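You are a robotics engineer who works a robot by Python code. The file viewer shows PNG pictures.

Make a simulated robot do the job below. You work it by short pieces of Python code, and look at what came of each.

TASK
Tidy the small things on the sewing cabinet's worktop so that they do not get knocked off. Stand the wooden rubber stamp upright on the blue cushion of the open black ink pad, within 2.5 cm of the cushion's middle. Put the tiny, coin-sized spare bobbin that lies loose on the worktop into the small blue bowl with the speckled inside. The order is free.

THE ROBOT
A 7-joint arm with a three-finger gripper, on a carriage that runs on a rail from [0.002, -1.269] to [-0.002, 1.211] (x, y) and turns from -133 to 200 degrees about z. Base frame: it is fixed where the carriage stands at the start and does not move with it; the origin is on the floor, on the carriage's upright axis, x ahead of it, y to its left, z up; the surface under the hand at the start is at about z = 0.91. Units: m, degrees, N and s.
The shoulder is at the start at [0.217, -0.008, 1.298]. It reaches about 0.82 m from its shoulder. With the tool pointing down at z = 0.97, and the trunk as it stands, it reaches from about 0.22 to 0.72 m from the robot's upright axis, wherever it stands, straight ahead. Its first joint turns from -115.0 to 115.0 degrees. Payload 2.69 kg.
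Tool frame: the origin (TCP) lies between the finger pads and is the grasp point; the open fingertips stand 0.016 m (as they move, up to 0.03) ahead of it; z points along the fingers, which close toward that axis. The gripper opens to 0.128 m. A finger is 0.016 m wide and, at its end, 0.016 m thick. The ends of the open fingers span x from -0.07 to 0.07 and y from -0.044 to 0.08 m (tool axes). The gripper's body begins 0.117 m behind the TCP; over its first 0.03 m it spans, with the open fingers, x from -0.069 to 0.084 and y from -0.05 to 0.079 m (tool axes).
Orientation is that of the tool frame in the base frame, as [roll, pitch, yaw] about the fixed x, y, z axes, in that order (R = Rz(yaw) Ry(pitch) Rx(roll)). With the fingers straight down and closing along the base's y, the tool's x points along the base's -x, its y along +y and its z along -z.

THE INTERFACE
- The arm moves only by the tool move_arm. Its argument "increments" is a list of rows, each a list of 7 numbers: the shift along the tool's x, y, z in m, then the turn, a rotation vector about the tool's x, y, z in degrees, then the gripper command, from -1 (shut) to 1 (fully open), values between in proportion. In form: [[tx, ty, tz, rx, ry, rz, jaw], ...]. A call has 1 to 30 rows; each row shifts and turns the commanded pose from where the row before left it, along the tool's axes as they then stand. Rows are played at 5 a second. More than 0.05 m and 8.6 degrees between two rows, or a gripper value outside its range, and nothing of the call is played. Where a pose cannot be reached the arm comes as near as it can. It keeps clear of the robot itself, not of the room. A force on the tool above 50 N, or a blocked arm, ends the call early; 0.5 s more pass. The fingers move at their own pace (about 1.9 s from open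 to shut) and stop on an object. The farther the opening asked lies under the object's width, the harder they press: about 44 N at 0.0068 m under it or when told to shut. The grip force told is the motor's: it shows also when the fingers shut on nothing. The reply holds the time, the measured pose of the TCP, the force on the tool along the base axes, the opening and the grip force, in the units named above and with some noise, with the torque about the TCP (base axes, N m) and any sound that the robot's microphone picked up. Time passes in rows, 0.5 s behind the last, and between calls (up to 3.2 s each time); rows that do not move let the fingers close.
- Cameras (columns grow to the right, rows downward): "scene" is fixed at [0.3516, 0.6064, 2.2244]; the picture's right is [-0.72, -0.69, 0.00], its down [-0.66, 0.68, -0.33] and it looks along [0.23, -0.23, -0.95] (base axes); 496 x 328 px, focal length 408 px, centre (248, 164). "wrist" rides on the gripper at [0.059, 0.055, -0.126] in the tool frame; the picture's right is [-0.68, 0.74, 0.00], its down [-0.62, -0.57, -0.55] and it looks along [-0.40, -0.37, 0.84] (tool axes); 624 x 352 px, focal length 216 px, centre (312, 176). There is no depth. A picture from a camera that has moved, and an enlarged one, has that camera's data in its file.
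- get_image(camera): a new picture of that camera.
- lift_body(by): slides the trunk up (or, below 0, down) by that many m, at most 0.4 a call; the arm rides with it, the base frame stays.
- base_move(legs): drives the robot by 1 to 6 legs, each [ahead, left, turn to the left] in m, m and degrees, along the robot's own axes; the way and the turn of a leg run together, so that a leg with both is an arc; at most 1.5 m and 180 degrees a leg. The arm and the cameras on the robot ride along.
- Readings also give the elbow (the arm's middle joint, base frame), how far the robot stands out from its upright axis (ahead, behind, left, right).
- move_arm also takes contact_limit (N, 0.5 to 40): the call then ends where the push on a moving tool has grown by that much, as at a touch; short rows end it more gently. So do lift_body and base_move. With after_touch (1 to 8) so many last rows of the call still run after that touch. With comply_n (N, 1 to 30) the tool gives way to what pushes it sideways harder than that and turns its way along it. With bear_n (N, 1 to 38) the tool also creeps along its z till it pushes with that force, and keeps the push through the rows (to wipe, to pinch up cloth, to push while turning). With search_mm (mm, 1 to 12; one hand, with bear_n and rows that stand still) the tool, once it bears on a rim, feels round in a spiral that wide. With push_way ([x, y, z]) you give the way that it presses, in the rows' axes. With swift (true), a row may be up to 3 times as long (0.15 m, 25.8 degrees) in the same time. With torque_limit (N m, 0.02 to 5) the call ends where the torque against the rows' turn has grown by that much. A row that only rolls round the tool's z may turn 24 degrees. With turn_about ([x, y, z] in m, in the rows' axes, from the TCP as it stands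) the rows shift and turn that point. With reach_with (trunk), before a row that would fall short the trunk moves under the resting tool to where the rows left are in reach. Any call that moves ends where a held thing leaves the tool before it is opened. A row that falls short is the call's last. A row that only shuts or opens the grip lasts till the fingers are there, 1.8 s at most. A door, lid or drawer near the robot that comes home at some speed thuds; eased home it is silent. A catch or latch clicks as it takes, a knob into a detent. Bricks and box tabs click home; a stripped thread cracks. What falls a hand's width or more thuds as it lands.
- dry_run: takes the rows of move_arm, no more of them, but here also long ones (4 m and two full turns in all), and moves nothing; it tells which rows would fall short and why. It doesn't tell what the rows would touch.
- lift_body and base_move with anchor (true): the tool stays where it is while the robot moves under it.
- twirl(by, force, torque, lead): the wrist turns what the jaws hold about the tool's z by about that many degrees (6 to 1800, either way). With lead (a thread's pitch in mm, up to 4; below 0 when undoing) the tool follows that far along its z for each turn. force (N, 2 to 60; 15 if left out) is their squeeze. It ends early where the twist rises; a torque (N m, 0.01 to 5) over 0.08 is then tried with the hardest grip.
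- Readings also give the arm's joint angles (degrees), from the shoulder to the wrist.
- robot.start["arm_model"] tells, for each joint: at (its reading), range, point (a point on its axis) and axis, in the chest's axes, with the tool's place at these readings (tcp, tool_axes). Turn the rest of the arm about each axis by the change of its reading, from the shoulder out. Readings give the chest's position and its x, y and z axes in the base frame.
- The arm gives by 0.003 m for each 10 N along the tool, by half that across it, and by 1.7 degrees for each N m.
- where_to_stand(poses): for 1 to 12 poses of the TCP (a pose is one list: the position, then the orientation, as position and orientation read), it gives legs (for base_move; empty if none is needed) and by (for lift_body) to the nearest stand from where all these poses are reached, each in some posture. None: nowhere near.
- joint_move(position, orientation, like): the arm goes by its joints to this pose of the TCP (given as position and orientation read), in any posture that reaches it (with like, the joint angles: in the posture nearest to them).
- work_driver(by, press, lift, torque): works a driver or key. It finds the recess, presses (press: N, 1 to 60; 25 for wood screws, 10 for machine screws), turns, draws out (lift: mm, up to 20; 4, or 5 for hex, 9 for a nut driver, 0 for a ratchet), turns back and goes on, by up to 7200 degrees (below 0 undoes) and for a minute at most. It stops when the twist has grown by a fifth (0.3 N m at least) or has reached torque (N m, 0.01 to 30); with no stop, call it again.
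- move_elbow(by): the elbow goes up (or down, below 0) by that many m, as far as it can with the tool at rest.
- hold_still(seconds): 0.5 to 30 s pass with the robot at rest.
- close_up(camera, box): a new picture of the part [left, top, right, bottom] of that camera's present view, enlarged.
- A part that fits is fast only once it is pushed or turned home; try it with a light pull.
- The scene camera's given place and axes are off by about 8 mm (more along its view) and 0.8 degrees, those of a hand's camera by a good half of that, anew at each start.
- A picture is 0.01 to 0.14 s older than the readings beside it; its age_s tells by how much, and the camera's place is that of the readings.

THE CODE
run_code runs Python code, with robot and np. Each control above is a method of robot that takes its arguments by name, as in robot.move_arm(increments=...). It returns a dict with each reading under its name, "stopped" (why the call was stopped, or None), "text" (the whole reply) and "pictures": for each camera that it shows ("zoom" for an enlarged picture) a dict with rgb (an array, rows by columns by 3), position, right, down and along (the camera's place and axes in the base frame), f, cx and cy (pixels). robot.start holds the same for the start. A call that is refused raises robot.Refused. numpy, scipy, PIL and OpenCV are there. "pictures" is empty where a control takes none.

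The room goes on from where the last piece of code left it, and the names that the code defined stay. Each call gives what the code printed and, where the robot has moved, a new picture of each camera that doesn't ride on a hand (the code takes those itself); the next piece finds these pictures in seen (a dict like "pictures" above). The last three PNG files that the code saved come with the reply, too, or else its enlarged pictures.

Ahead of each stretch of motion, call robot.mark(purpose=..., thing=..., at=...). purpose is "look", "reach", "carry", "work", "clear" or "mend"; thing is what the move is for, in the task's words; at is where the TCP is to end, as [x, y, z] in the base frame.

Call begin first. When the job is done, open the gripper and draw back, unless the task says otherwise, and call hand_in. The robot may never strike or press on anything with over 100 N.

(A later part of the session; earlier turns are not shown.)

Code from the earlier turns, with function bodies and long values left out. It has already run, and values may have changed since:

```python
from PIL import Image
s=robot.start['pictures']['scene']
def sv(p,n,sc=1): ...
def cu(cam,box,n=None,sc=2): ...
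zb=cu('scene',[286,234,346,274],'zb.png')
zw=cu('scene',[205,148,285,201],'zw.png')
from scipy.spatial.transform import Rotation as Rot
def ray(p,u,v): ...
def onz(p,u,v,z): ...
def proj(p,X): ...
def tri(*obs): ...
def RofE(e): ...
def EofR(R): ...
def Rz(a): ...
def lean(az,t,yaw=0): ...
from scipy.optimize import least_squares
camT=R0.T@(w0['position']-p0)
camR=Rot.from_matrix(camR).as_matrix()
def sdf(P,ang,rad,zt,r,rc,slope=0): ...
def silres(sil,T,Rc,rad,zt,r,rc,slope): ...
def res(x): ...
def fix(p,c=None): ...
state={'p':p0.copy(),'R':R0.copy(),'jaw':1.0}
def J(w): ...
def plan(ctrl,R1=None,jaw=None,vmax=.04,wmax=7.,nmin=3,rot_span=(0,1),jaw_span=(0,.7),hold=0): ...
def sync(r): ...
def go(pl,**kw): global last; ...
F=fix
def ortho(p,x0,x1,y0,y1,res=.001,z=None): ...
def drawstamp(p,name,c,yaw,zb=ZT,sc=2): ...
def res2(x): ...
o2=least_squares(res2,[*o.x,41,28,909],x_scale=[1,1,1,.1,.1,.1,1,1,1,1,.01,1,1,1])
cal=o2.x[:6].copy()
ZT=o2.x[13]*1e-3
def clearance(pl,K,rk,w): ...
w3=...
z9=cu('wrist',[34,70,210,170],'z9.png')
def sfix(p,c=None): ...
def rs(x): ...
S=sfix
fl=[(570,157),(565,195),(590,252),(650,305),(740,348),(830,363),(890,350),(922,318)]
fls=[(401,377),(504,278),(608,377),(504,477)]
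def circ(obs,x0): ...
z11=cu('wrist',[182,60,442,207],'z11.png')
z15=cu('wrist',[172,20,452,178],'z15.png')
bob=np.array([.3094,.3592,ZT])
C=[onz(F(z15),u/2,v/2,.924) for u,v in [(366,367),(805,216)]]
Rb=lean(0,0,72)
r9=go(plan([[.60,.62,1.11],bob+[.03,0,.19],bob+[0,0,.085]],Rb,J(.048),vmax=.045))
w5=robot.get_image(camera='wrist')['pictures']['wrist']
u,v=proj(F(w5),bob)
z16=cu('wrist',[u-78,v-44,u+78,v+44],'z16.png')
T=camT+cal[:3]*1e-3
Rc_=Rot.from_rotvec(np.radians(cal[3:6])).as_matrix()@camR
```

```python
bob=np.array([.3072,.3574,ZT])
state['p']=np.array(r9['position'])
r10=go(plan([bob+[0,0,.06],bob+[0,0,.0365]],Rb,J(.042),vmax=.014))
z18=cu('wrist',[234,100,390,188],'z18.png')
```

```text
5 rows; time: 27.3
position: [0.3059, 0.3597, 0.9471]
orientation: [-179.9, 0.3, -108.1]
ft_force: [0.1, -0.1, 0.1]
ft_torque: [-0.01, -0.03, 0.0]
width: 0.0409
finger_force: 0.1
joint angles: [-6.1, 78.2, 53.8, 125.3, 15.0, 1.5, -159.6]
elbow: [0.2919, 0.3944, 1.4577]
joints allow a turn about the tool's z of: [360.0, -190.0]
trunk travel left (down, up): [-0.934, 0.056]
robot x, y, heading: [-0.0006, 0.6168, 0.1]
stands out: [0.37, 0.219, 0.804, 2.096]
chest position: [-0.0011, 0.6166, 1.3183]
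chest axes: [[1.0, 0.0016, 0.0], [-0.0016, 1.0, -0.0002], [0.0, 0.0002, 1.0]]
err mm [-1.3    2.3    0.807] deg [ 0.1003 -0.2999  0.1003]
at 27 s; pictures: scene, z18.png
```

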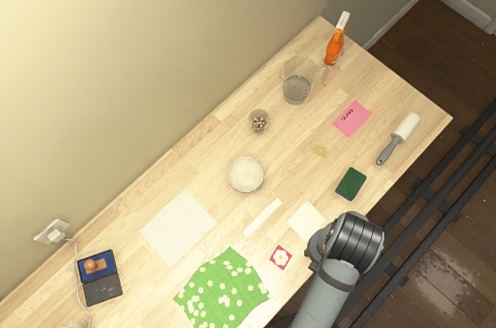

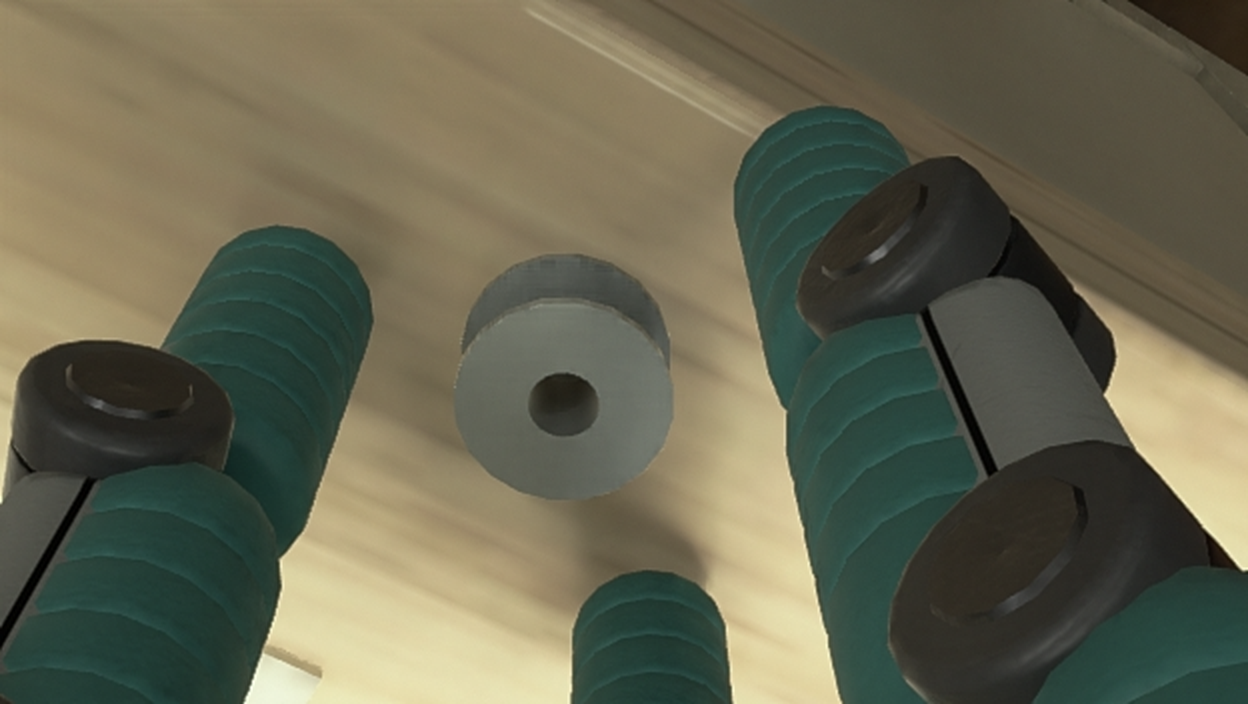

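```python
print(tri((F(z16),619/2,360/2),(F(z18),564/2,404/2)),tri((F(z16),412/2,616/2),(F(z18),322/2,679/2)))
print(tri((S(zb),504/2,337/2),(F(z18),564/2,404/2)))
for h in (.007,.009,.011,.013):
    print(h,onz(F(z18),564/2,404/2,ZT+h),np.linalg.norm(onz(F(z18),454/2,402/2,ZT+h)-onz(F(z18),674/2,402/2,ZT+h)))
```

```text
(array([0.3045, 0.3549, 0.9292]), [0.0009, 0.0009]) (array([0.3482, 0.3497, 0.9218]), [0.0008, 0.0008])
(array([0.3099, 0.3577, 0.9165]), [0.0011, 0.0011])
0.007 [0.3106 0.3568 0.9168] 0.02118859889383313
0.009 [0.3096 0.3564 0.9188] 0.020905376462729868
0.011 [0.3087 0.3559 0.9208] 0.02062215403162663
0.013 [0.3078 0.3555 0.9228] 0.02033893160052339
at 27 s; pictures: none, as the robot has not moved
```

```python
sync(r10); Rc=state['R']
steps=[[.0016,-.0021,-.003],[.0010,-.0014,-.0022]]
rows=[[*(Rc.T@d),0,0,0,J(w)] for d,w in zip(steps,(.036,.032))]
r11=go((rows,(state['p']+np.sum(steps,0),Rc,J(.032))),contact_limit=3)
up=-.001 if r11['stopped'] else 0
r12=go(([[0,0,up,0,0,0,J(.0165)],[0,0,0,0,0,0,J(.0165)]],(state['p']-[0,0,up],Rc,J(.0165))))
z19=cu('wrist',[234,100,390,188],'z19.png')
```

```text
2 rows; time: 28.0
position: [0.309, 0.3558, 0.9423]
orientation: [-179.9, 0.3, -108.1]
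ft_force: [-1.3, 0.0, 0.2]
ft_torque: [0.0, -0.01, 0.0]
width: 0.0315
finger_force: 0.1
joint angles: [-5.7, 77.3, 54.8, 124.3, 15.0, 1.4, -159.1]
elbow: [0.2968, 0.391, 1.4535]
joints allow a turn about the tool's z of: [360.0, -190.0]
trunk travel left (down, up): [-0.934, 0.056]
robot x, y, heading: [-0.0006, 0.6168, 0.1]
stands out: [0.373, 0.218, 0.804, 2.096]
chest position: [-0.0011, 0.6161, 1.3183]
chest axes: [[1.0, 0.0015, 0.0], [-0.0015, 1.0, 0.0001], [0.0, -0.0001, 1.0]]
err mm [ 0.5 -0.4  0.4] deg [0. 0. 0.]
2 rows; time: 29.2
position: [0.309, 0.3559, 0.9423]
orientation: [-179.9, 0.3, -108.1]
ft_force: [0.1, 0.5, 0.6]
mean force: [0.04, 0.21, 0.01]
ft_torque: [-0.02, 0.02, 0.0]
width: 0.0195
finger_force: 16.4
joint angles: [-5.7, 77.3, 54.8, 124.3, 15.0, 1.4, -159.1]
elbow: [0.2968, 0.391, 1.4535]
joints allow a turn about the tool's z of: [360.0, -190.0]
trunk travel left (down, up): [-0.934, 0.056]
robot x, y, heading: [-0.0006, 0.6168, 0.1]
stands out: [0.373, 0.218, 0.804, 2.096]
chest position: [-0.0011, 0.6163, 1.3183]
chest axes: [[1.0, 0.0016, 0.0], [-0.0016, 1.0, 0.0], [0.0, 0.0, 1.0]]
err mm [ 0.5 -0.3  0.4] deg [0. 0. 0.]
at 29 s; pictures: scene, z19.png
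```

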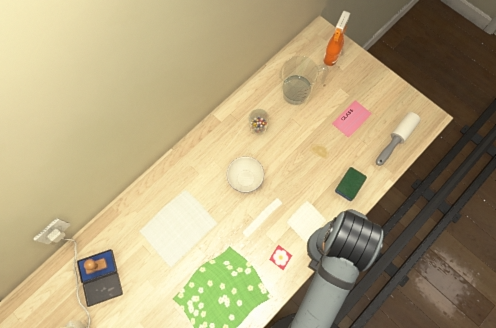

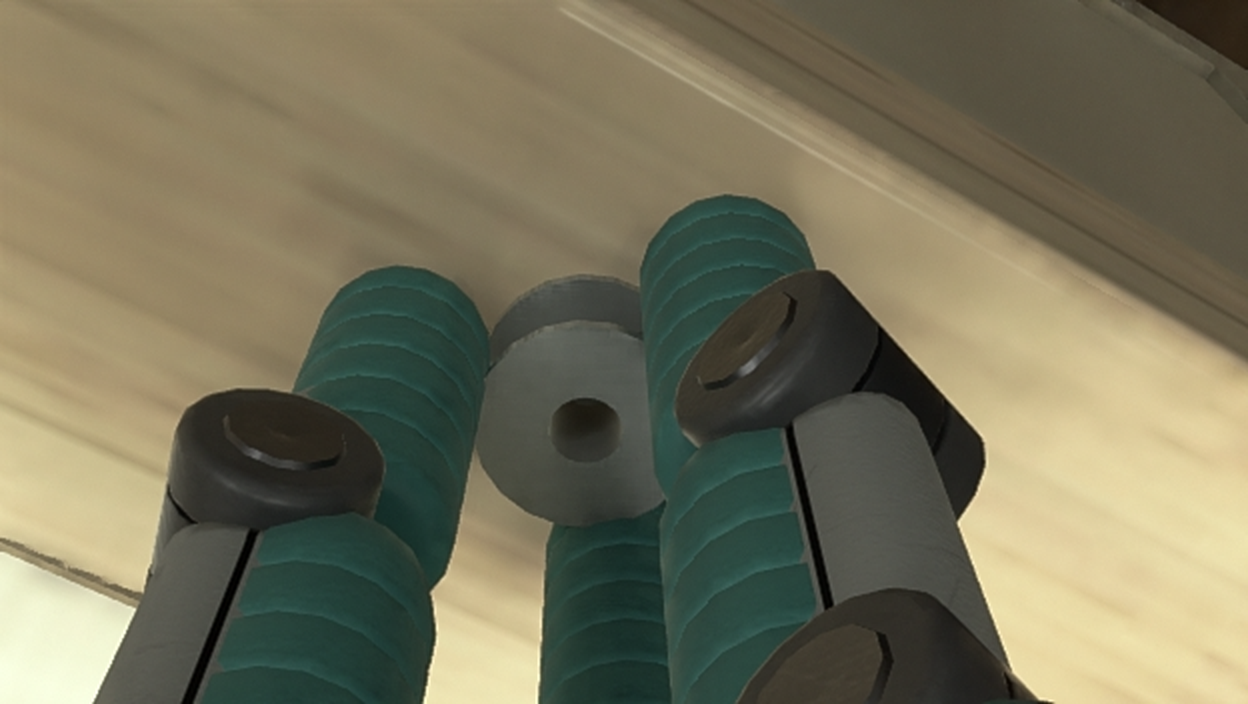

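```python
o_,d_=ray(F(z19),586/2,430/2); Rm=RofE(r12['orientation']); pm=np.array(r12['position'])
ot,dt=Rm.T@(o_-pm),Rm.T@d_; t=-(ot[:2]@dt[:2])/(dt[:2]@dt[:2]); print('bobbin top in tool',ot+t*dt)
zw4=cu('scene',[205,148,285,201]); print('bowl picture change',np.abs(zw4['rgb'].astype(float)-zw['rgb']).mean())
sync(r12)
pl=plan([[.315,.356,1.07],[.63,.3363,1.13],[.637,.3363,.99]],Rb,vmax=.035)
p=state['p'].copy();R=state['R'].copy()
for row in pl[0]:
    p=p+R@np.array(row[:3]); R=R@Rot.from_rotvec(row[3:6],degrees=True).as_matrix()
    if .53<p[0]<.62: print(p); assert p[2]>1.015
robot.mark(purpose='carry',thing='spare bobbin',at=[.637,.3363,.952])
r13=go(pl)
w6=robot.get_image(camera='wrist')['pictures']['wrist']; sv(w6,'w6.png',2)
z20=cu('wrist',[162,50,462,220],'z20.png')
z21=cu('scene',[195,128,305,201],'z21.png')
```

```text
bobbin top in tool [-0.0005  0.0005  0.0206]
bowl picture change 1.3419735936270654
[0.5492 0.3415 1.0684]
[0.5817 0.3395 1.0603]
[0.6098 0.3378 1.0446]
17 rows; time: 33.2
position: [0.6392, 0.3354, 0.9866]
orientation: [179.9, 0.3, -108.2]
ft_force: [0.9, 0.6, -0.3]
ft_torque: [-0.02, 0.01, -0.01]
width: 0.02
finger_force: 16.5
joint angles: [22.6, 4.5, 69.9, 58.0, -16.2, 61.1, -115.4]
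elbow: [0.4558, 0.4287, 1.3836]
joints allow a turn about the tool's z of: [310.0, -60.0]
trunk travel left (down, up): [-0.934, 0.056]
robot x, y, heading: [-0.0006, 0.6168, 0.1]
stands out: [0.702, 0.219, 0.804, 2.096]
chest position: [-0.001, 0.6163, 1.3179]
chest axes: [[1.0, 0.0016, 0.0], [-0.0016, 1.0, 0.0], [0.0, 0.0, 1.0]]
err mm [ 2.2 -0.9 -3.4] deg [-0.0995 -0.3002  0.1997]
at 33 s; pictures: scene, w6.png, z20.png, z21.png
```

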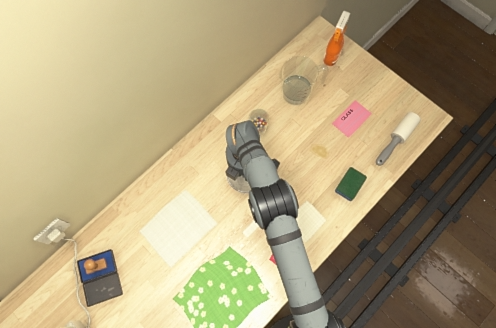

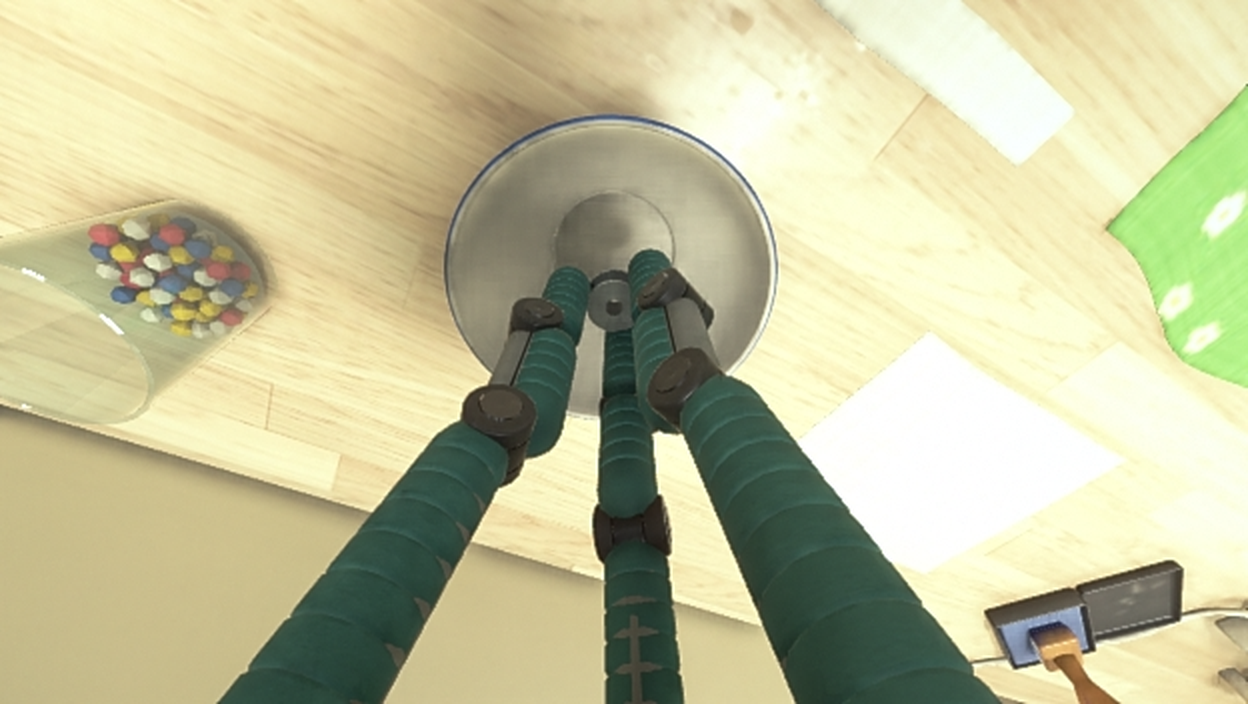

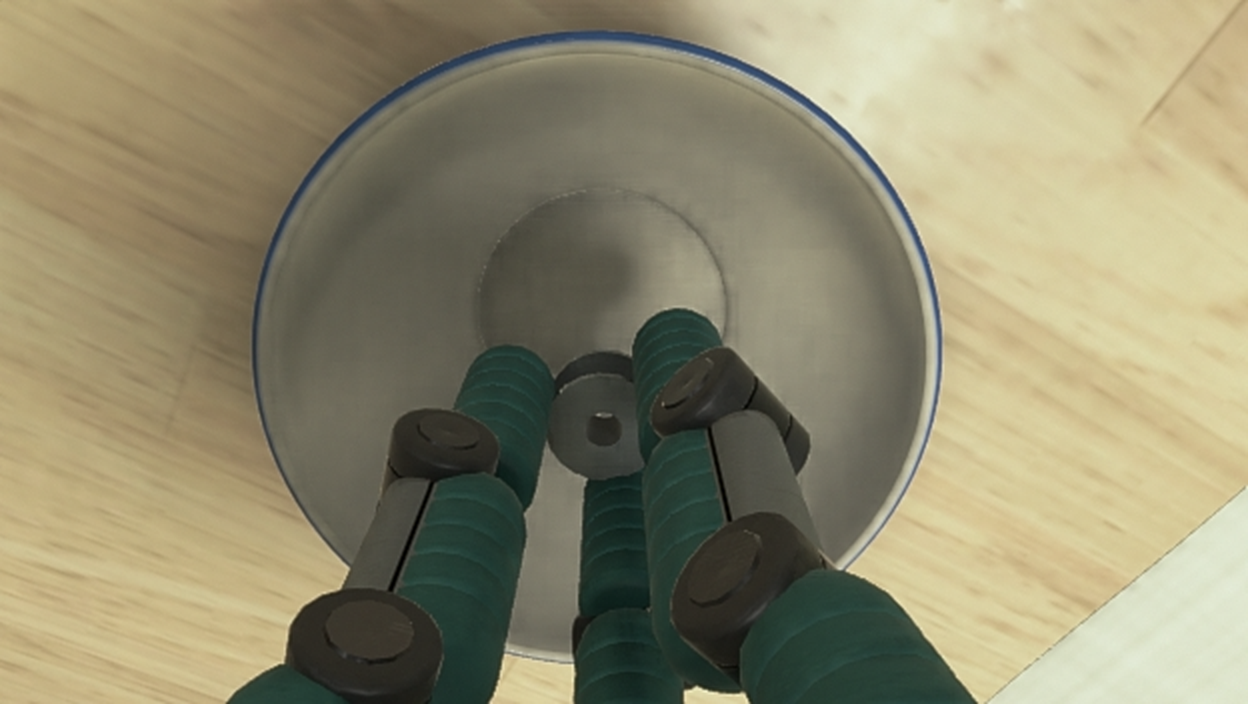

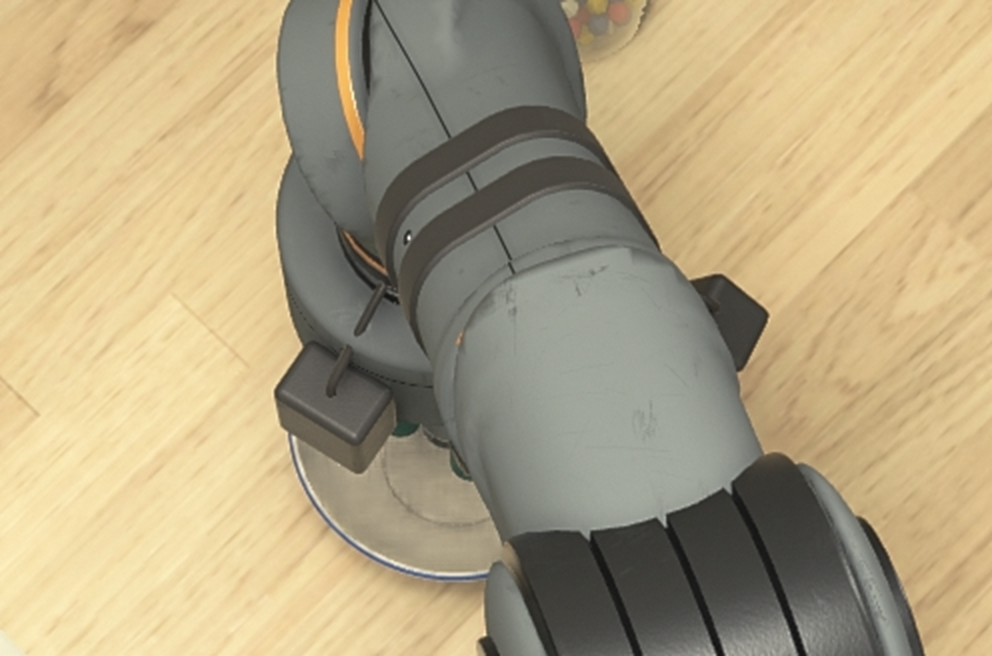

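```python
fl2=[(482,340),(479,295),(500,238),(545,201),(603,187),(660,201),(706,243),(727,300),(724,338)]
c,e=circ([(F(z20),fl2),(F(z9),fl),(S(zw),fls)],[.64,.34,.92,.03]); print(c,e)
f=lambda x:[np.linalg.norm(onz(F(z20),u/2,v/2,c[2])[:2]-x[:2])-x[2] for u,v in fl2]
cc=least_squares(f,[.637,.336,.027]).x; print(cc)
sync(r13); Rc=state['R']; dxy=cc[:2]-state['p'][:2]; assert np.linalg.norm(dxy)<.008
steps=[[dxy[0]/4,dxy[1]/4,-.005]]*4+[[0,0,-.005],[0,0,-.004]]+[[0,0,-.002]]*6
rows=[[*(Rc.T@d),0,0,0,state['jaw']] for d in steps]
r14=go((rows,(state['p']+np.sum(steps,0),Rc,state['jaw'])),contact_limit=2.5)
z22=cu('wrist',[162,50,462,220],'z22.png')
```

```text
[0.6377 0.3355 0.9176 0.0278] 0.0023628338131507914
[0.6371 0.335  0.0274]
12 rows; time: 36.2
position: [0.6355, 0.3358, 0.9479]
orientation: [179.9, 0.3, -108.2]
ft_force: [1.0, 0.6, -0.2]
ft_torque: [0.04, -0.01, 0.0]
width: 0.0197
finger_force: 16.1
joint angles: [22.8, 4.5, 75.5, 55.7, -15.0, 57.2, -114.4]
elbow: [0.4592, 0.4242, 1.3536]
joints allow a turn about the tool's z of: [300.0, -60.0]
trunk travel left (down, up): [-0.934, 0.056]
robot x, y, heading: [-0.0006, 0.6168, 0.1]
stands out: [0.699, 0.218, 0.804, 2.096]
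chest position: [-0.0012, 0.6163, 1.3178]
chest axes: [[1.0, 0.0015, 0.0001], [-0.0015, 1.0, 0.0], [-0.0001, 0.0, 1.0]]
stopped in row 12: the force on the tool changed by as much as was asked; the commanded pose now lies on the row's line, as far along as the tool got
err mm [-1.5688  0.8486  2.3   ] deg [0. 0. 0.]
at 36 s; pictures: scene, z22.png
```

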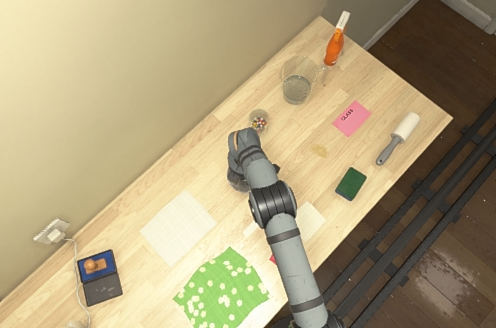

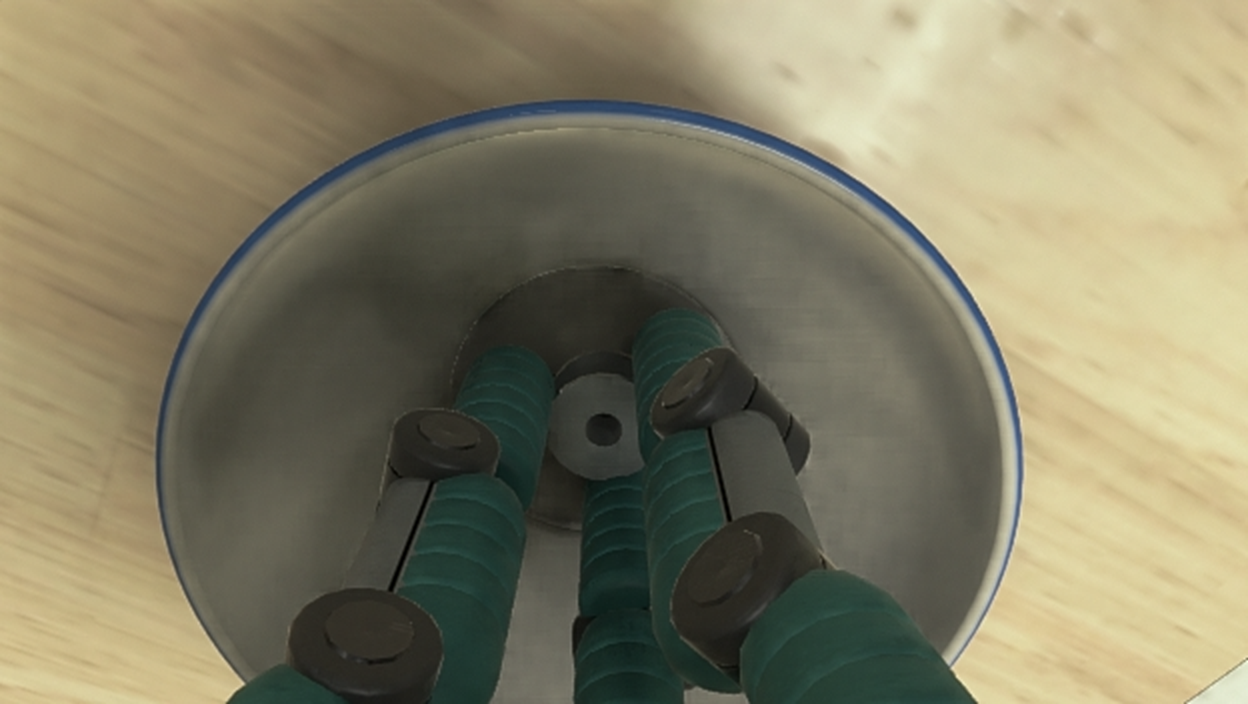

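```python
end=np.array([.50,.50,1.16])
robot.mark(purpose='clear',thing='spare bobbin',at=end.tolist())
pre_rows=[[0,0,0,0,0,0,J(.026)]]
state['jaw']=J(.026)
rows,fin=plan([state['p']+[0,0,.12],state['p']+[-.01,.01,.19],end],None,1.0,vmax=.035,jaw_span=(.27,.85))
r15=go((pre_rows+rows,fin))
f1=cu('scene',[205,148,285,201],'f1.png')
f2=cu('scene',[50,240,160,313],'f2.png')
s2=robot.get_image(camera='scene')['pictures']['scene']
Image.fromarray(np.vstack([s['rgb'],s2['rgb']]).astype(np.uint8)).resize((992,1312),Image.LANCZOS).save('cmp.png')
```

```text
15 rows; time: 39.9
position: [0.4986, 0.5008, 1.1586]
orientation: [-179.8, 0.1, -108.1]
ft_force: [0.3, -0.2, 1.0]
ft_torque: [0.0, 0.04, 0.03]
width: 0.1278
finger_force: 0.1
joint angles: [12.0, 4.7, 15.7, 120.6, -13.2, 50.7, -101.9]
elbow: [0.3202, 0.5505, 1.5846]
joints allow a turn about the tool's z of: [290.0, -80.0]
trunk travel left (down, up): [-0.934, 0.056]
robot x, y, heading: [-0.0006, 0.6168, 0.1]
stands out: [0.571, 0.218, 0.804, 2.096]
chest position: [-0.001, 0.6165, 1.3179]
chest axes: [[1.0, 0.0016, 0.0], [-0.0016, 1.0, -0.0002], [0.0, 0.0002, 1.0]]
err mm [-1.4  0.8 -1.4] deg [ 0.2997  0.1999 -0.1002]
at 40 s; pictures: scene, f1.png, f2.png, cmp.png
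```

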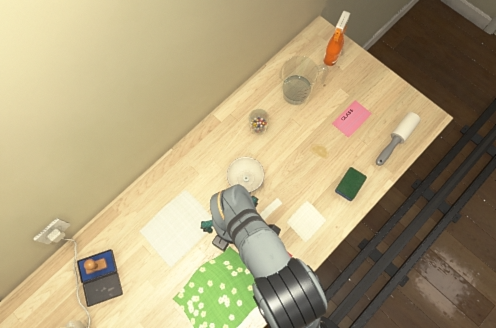

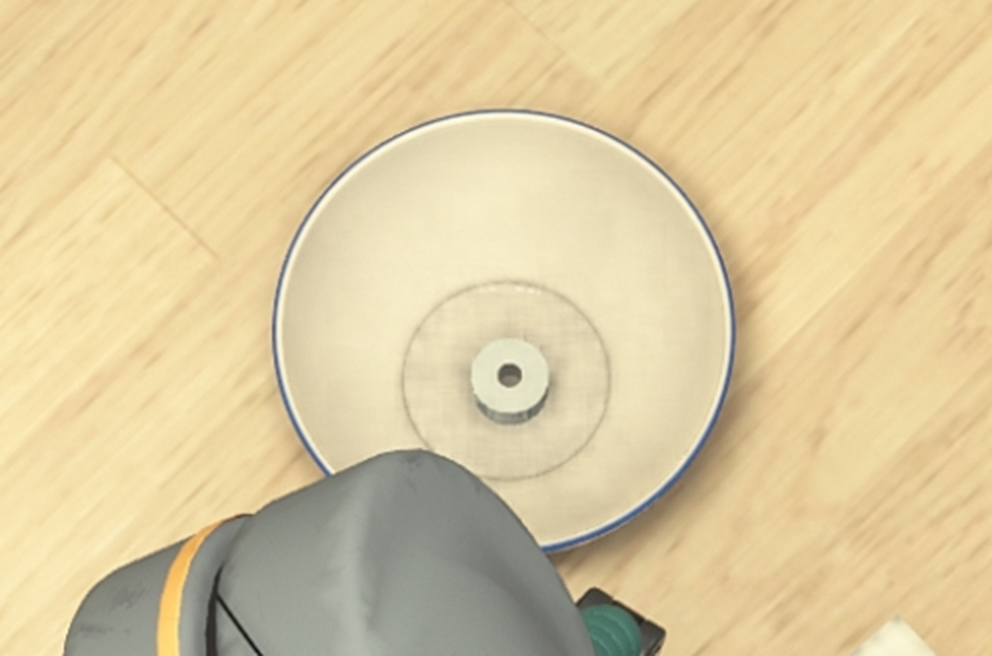

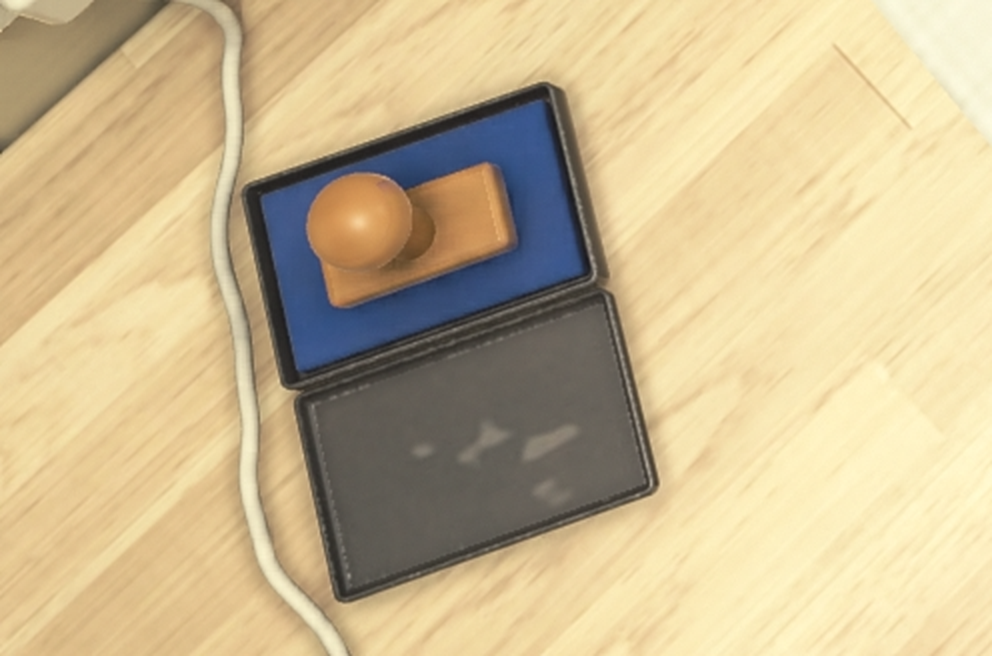

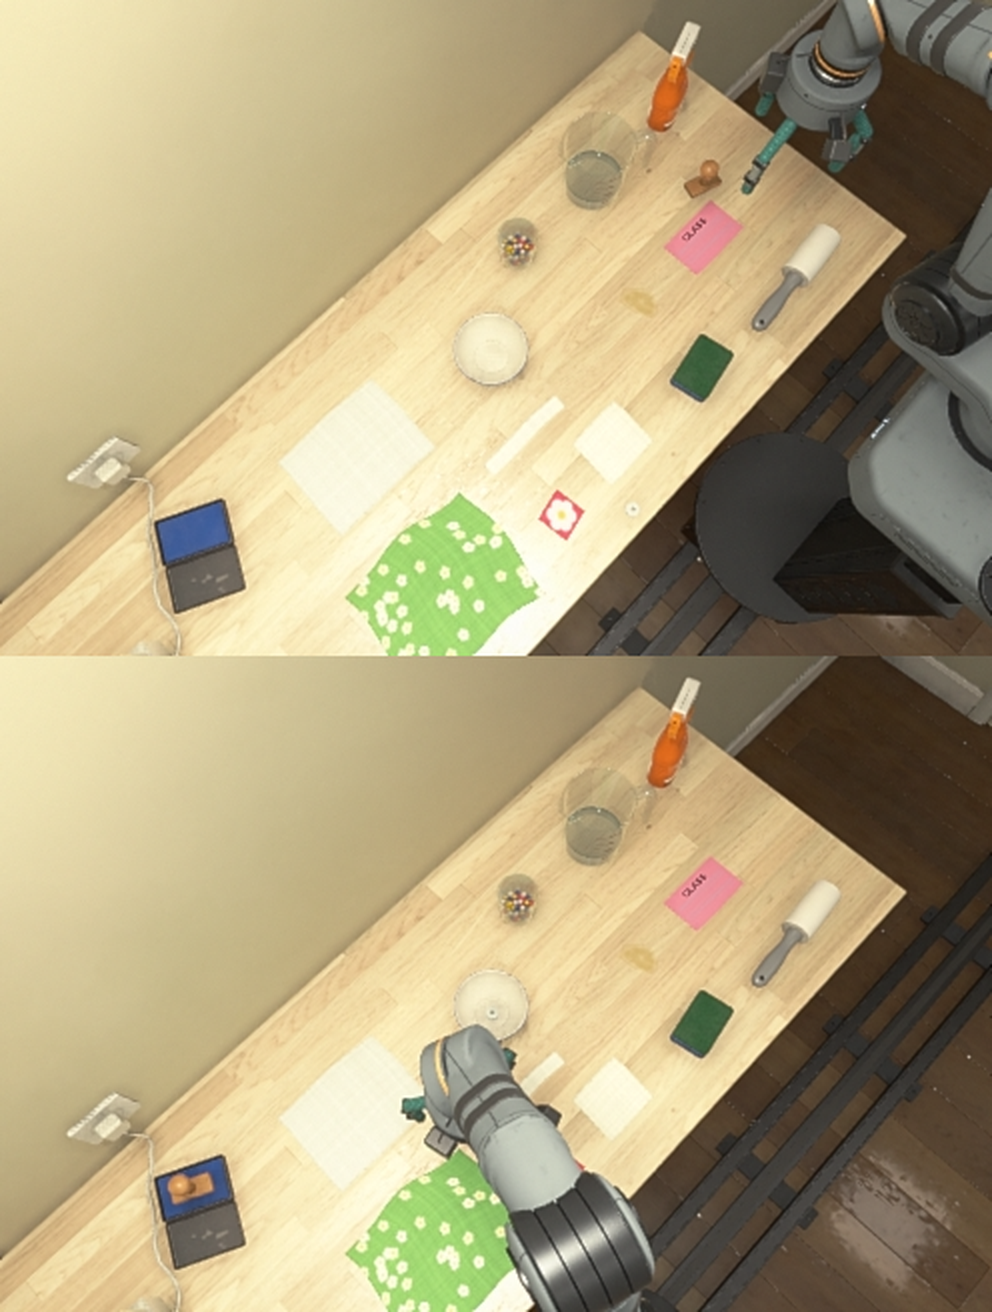

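Request:
hand_in()

```text
Handed in.
```

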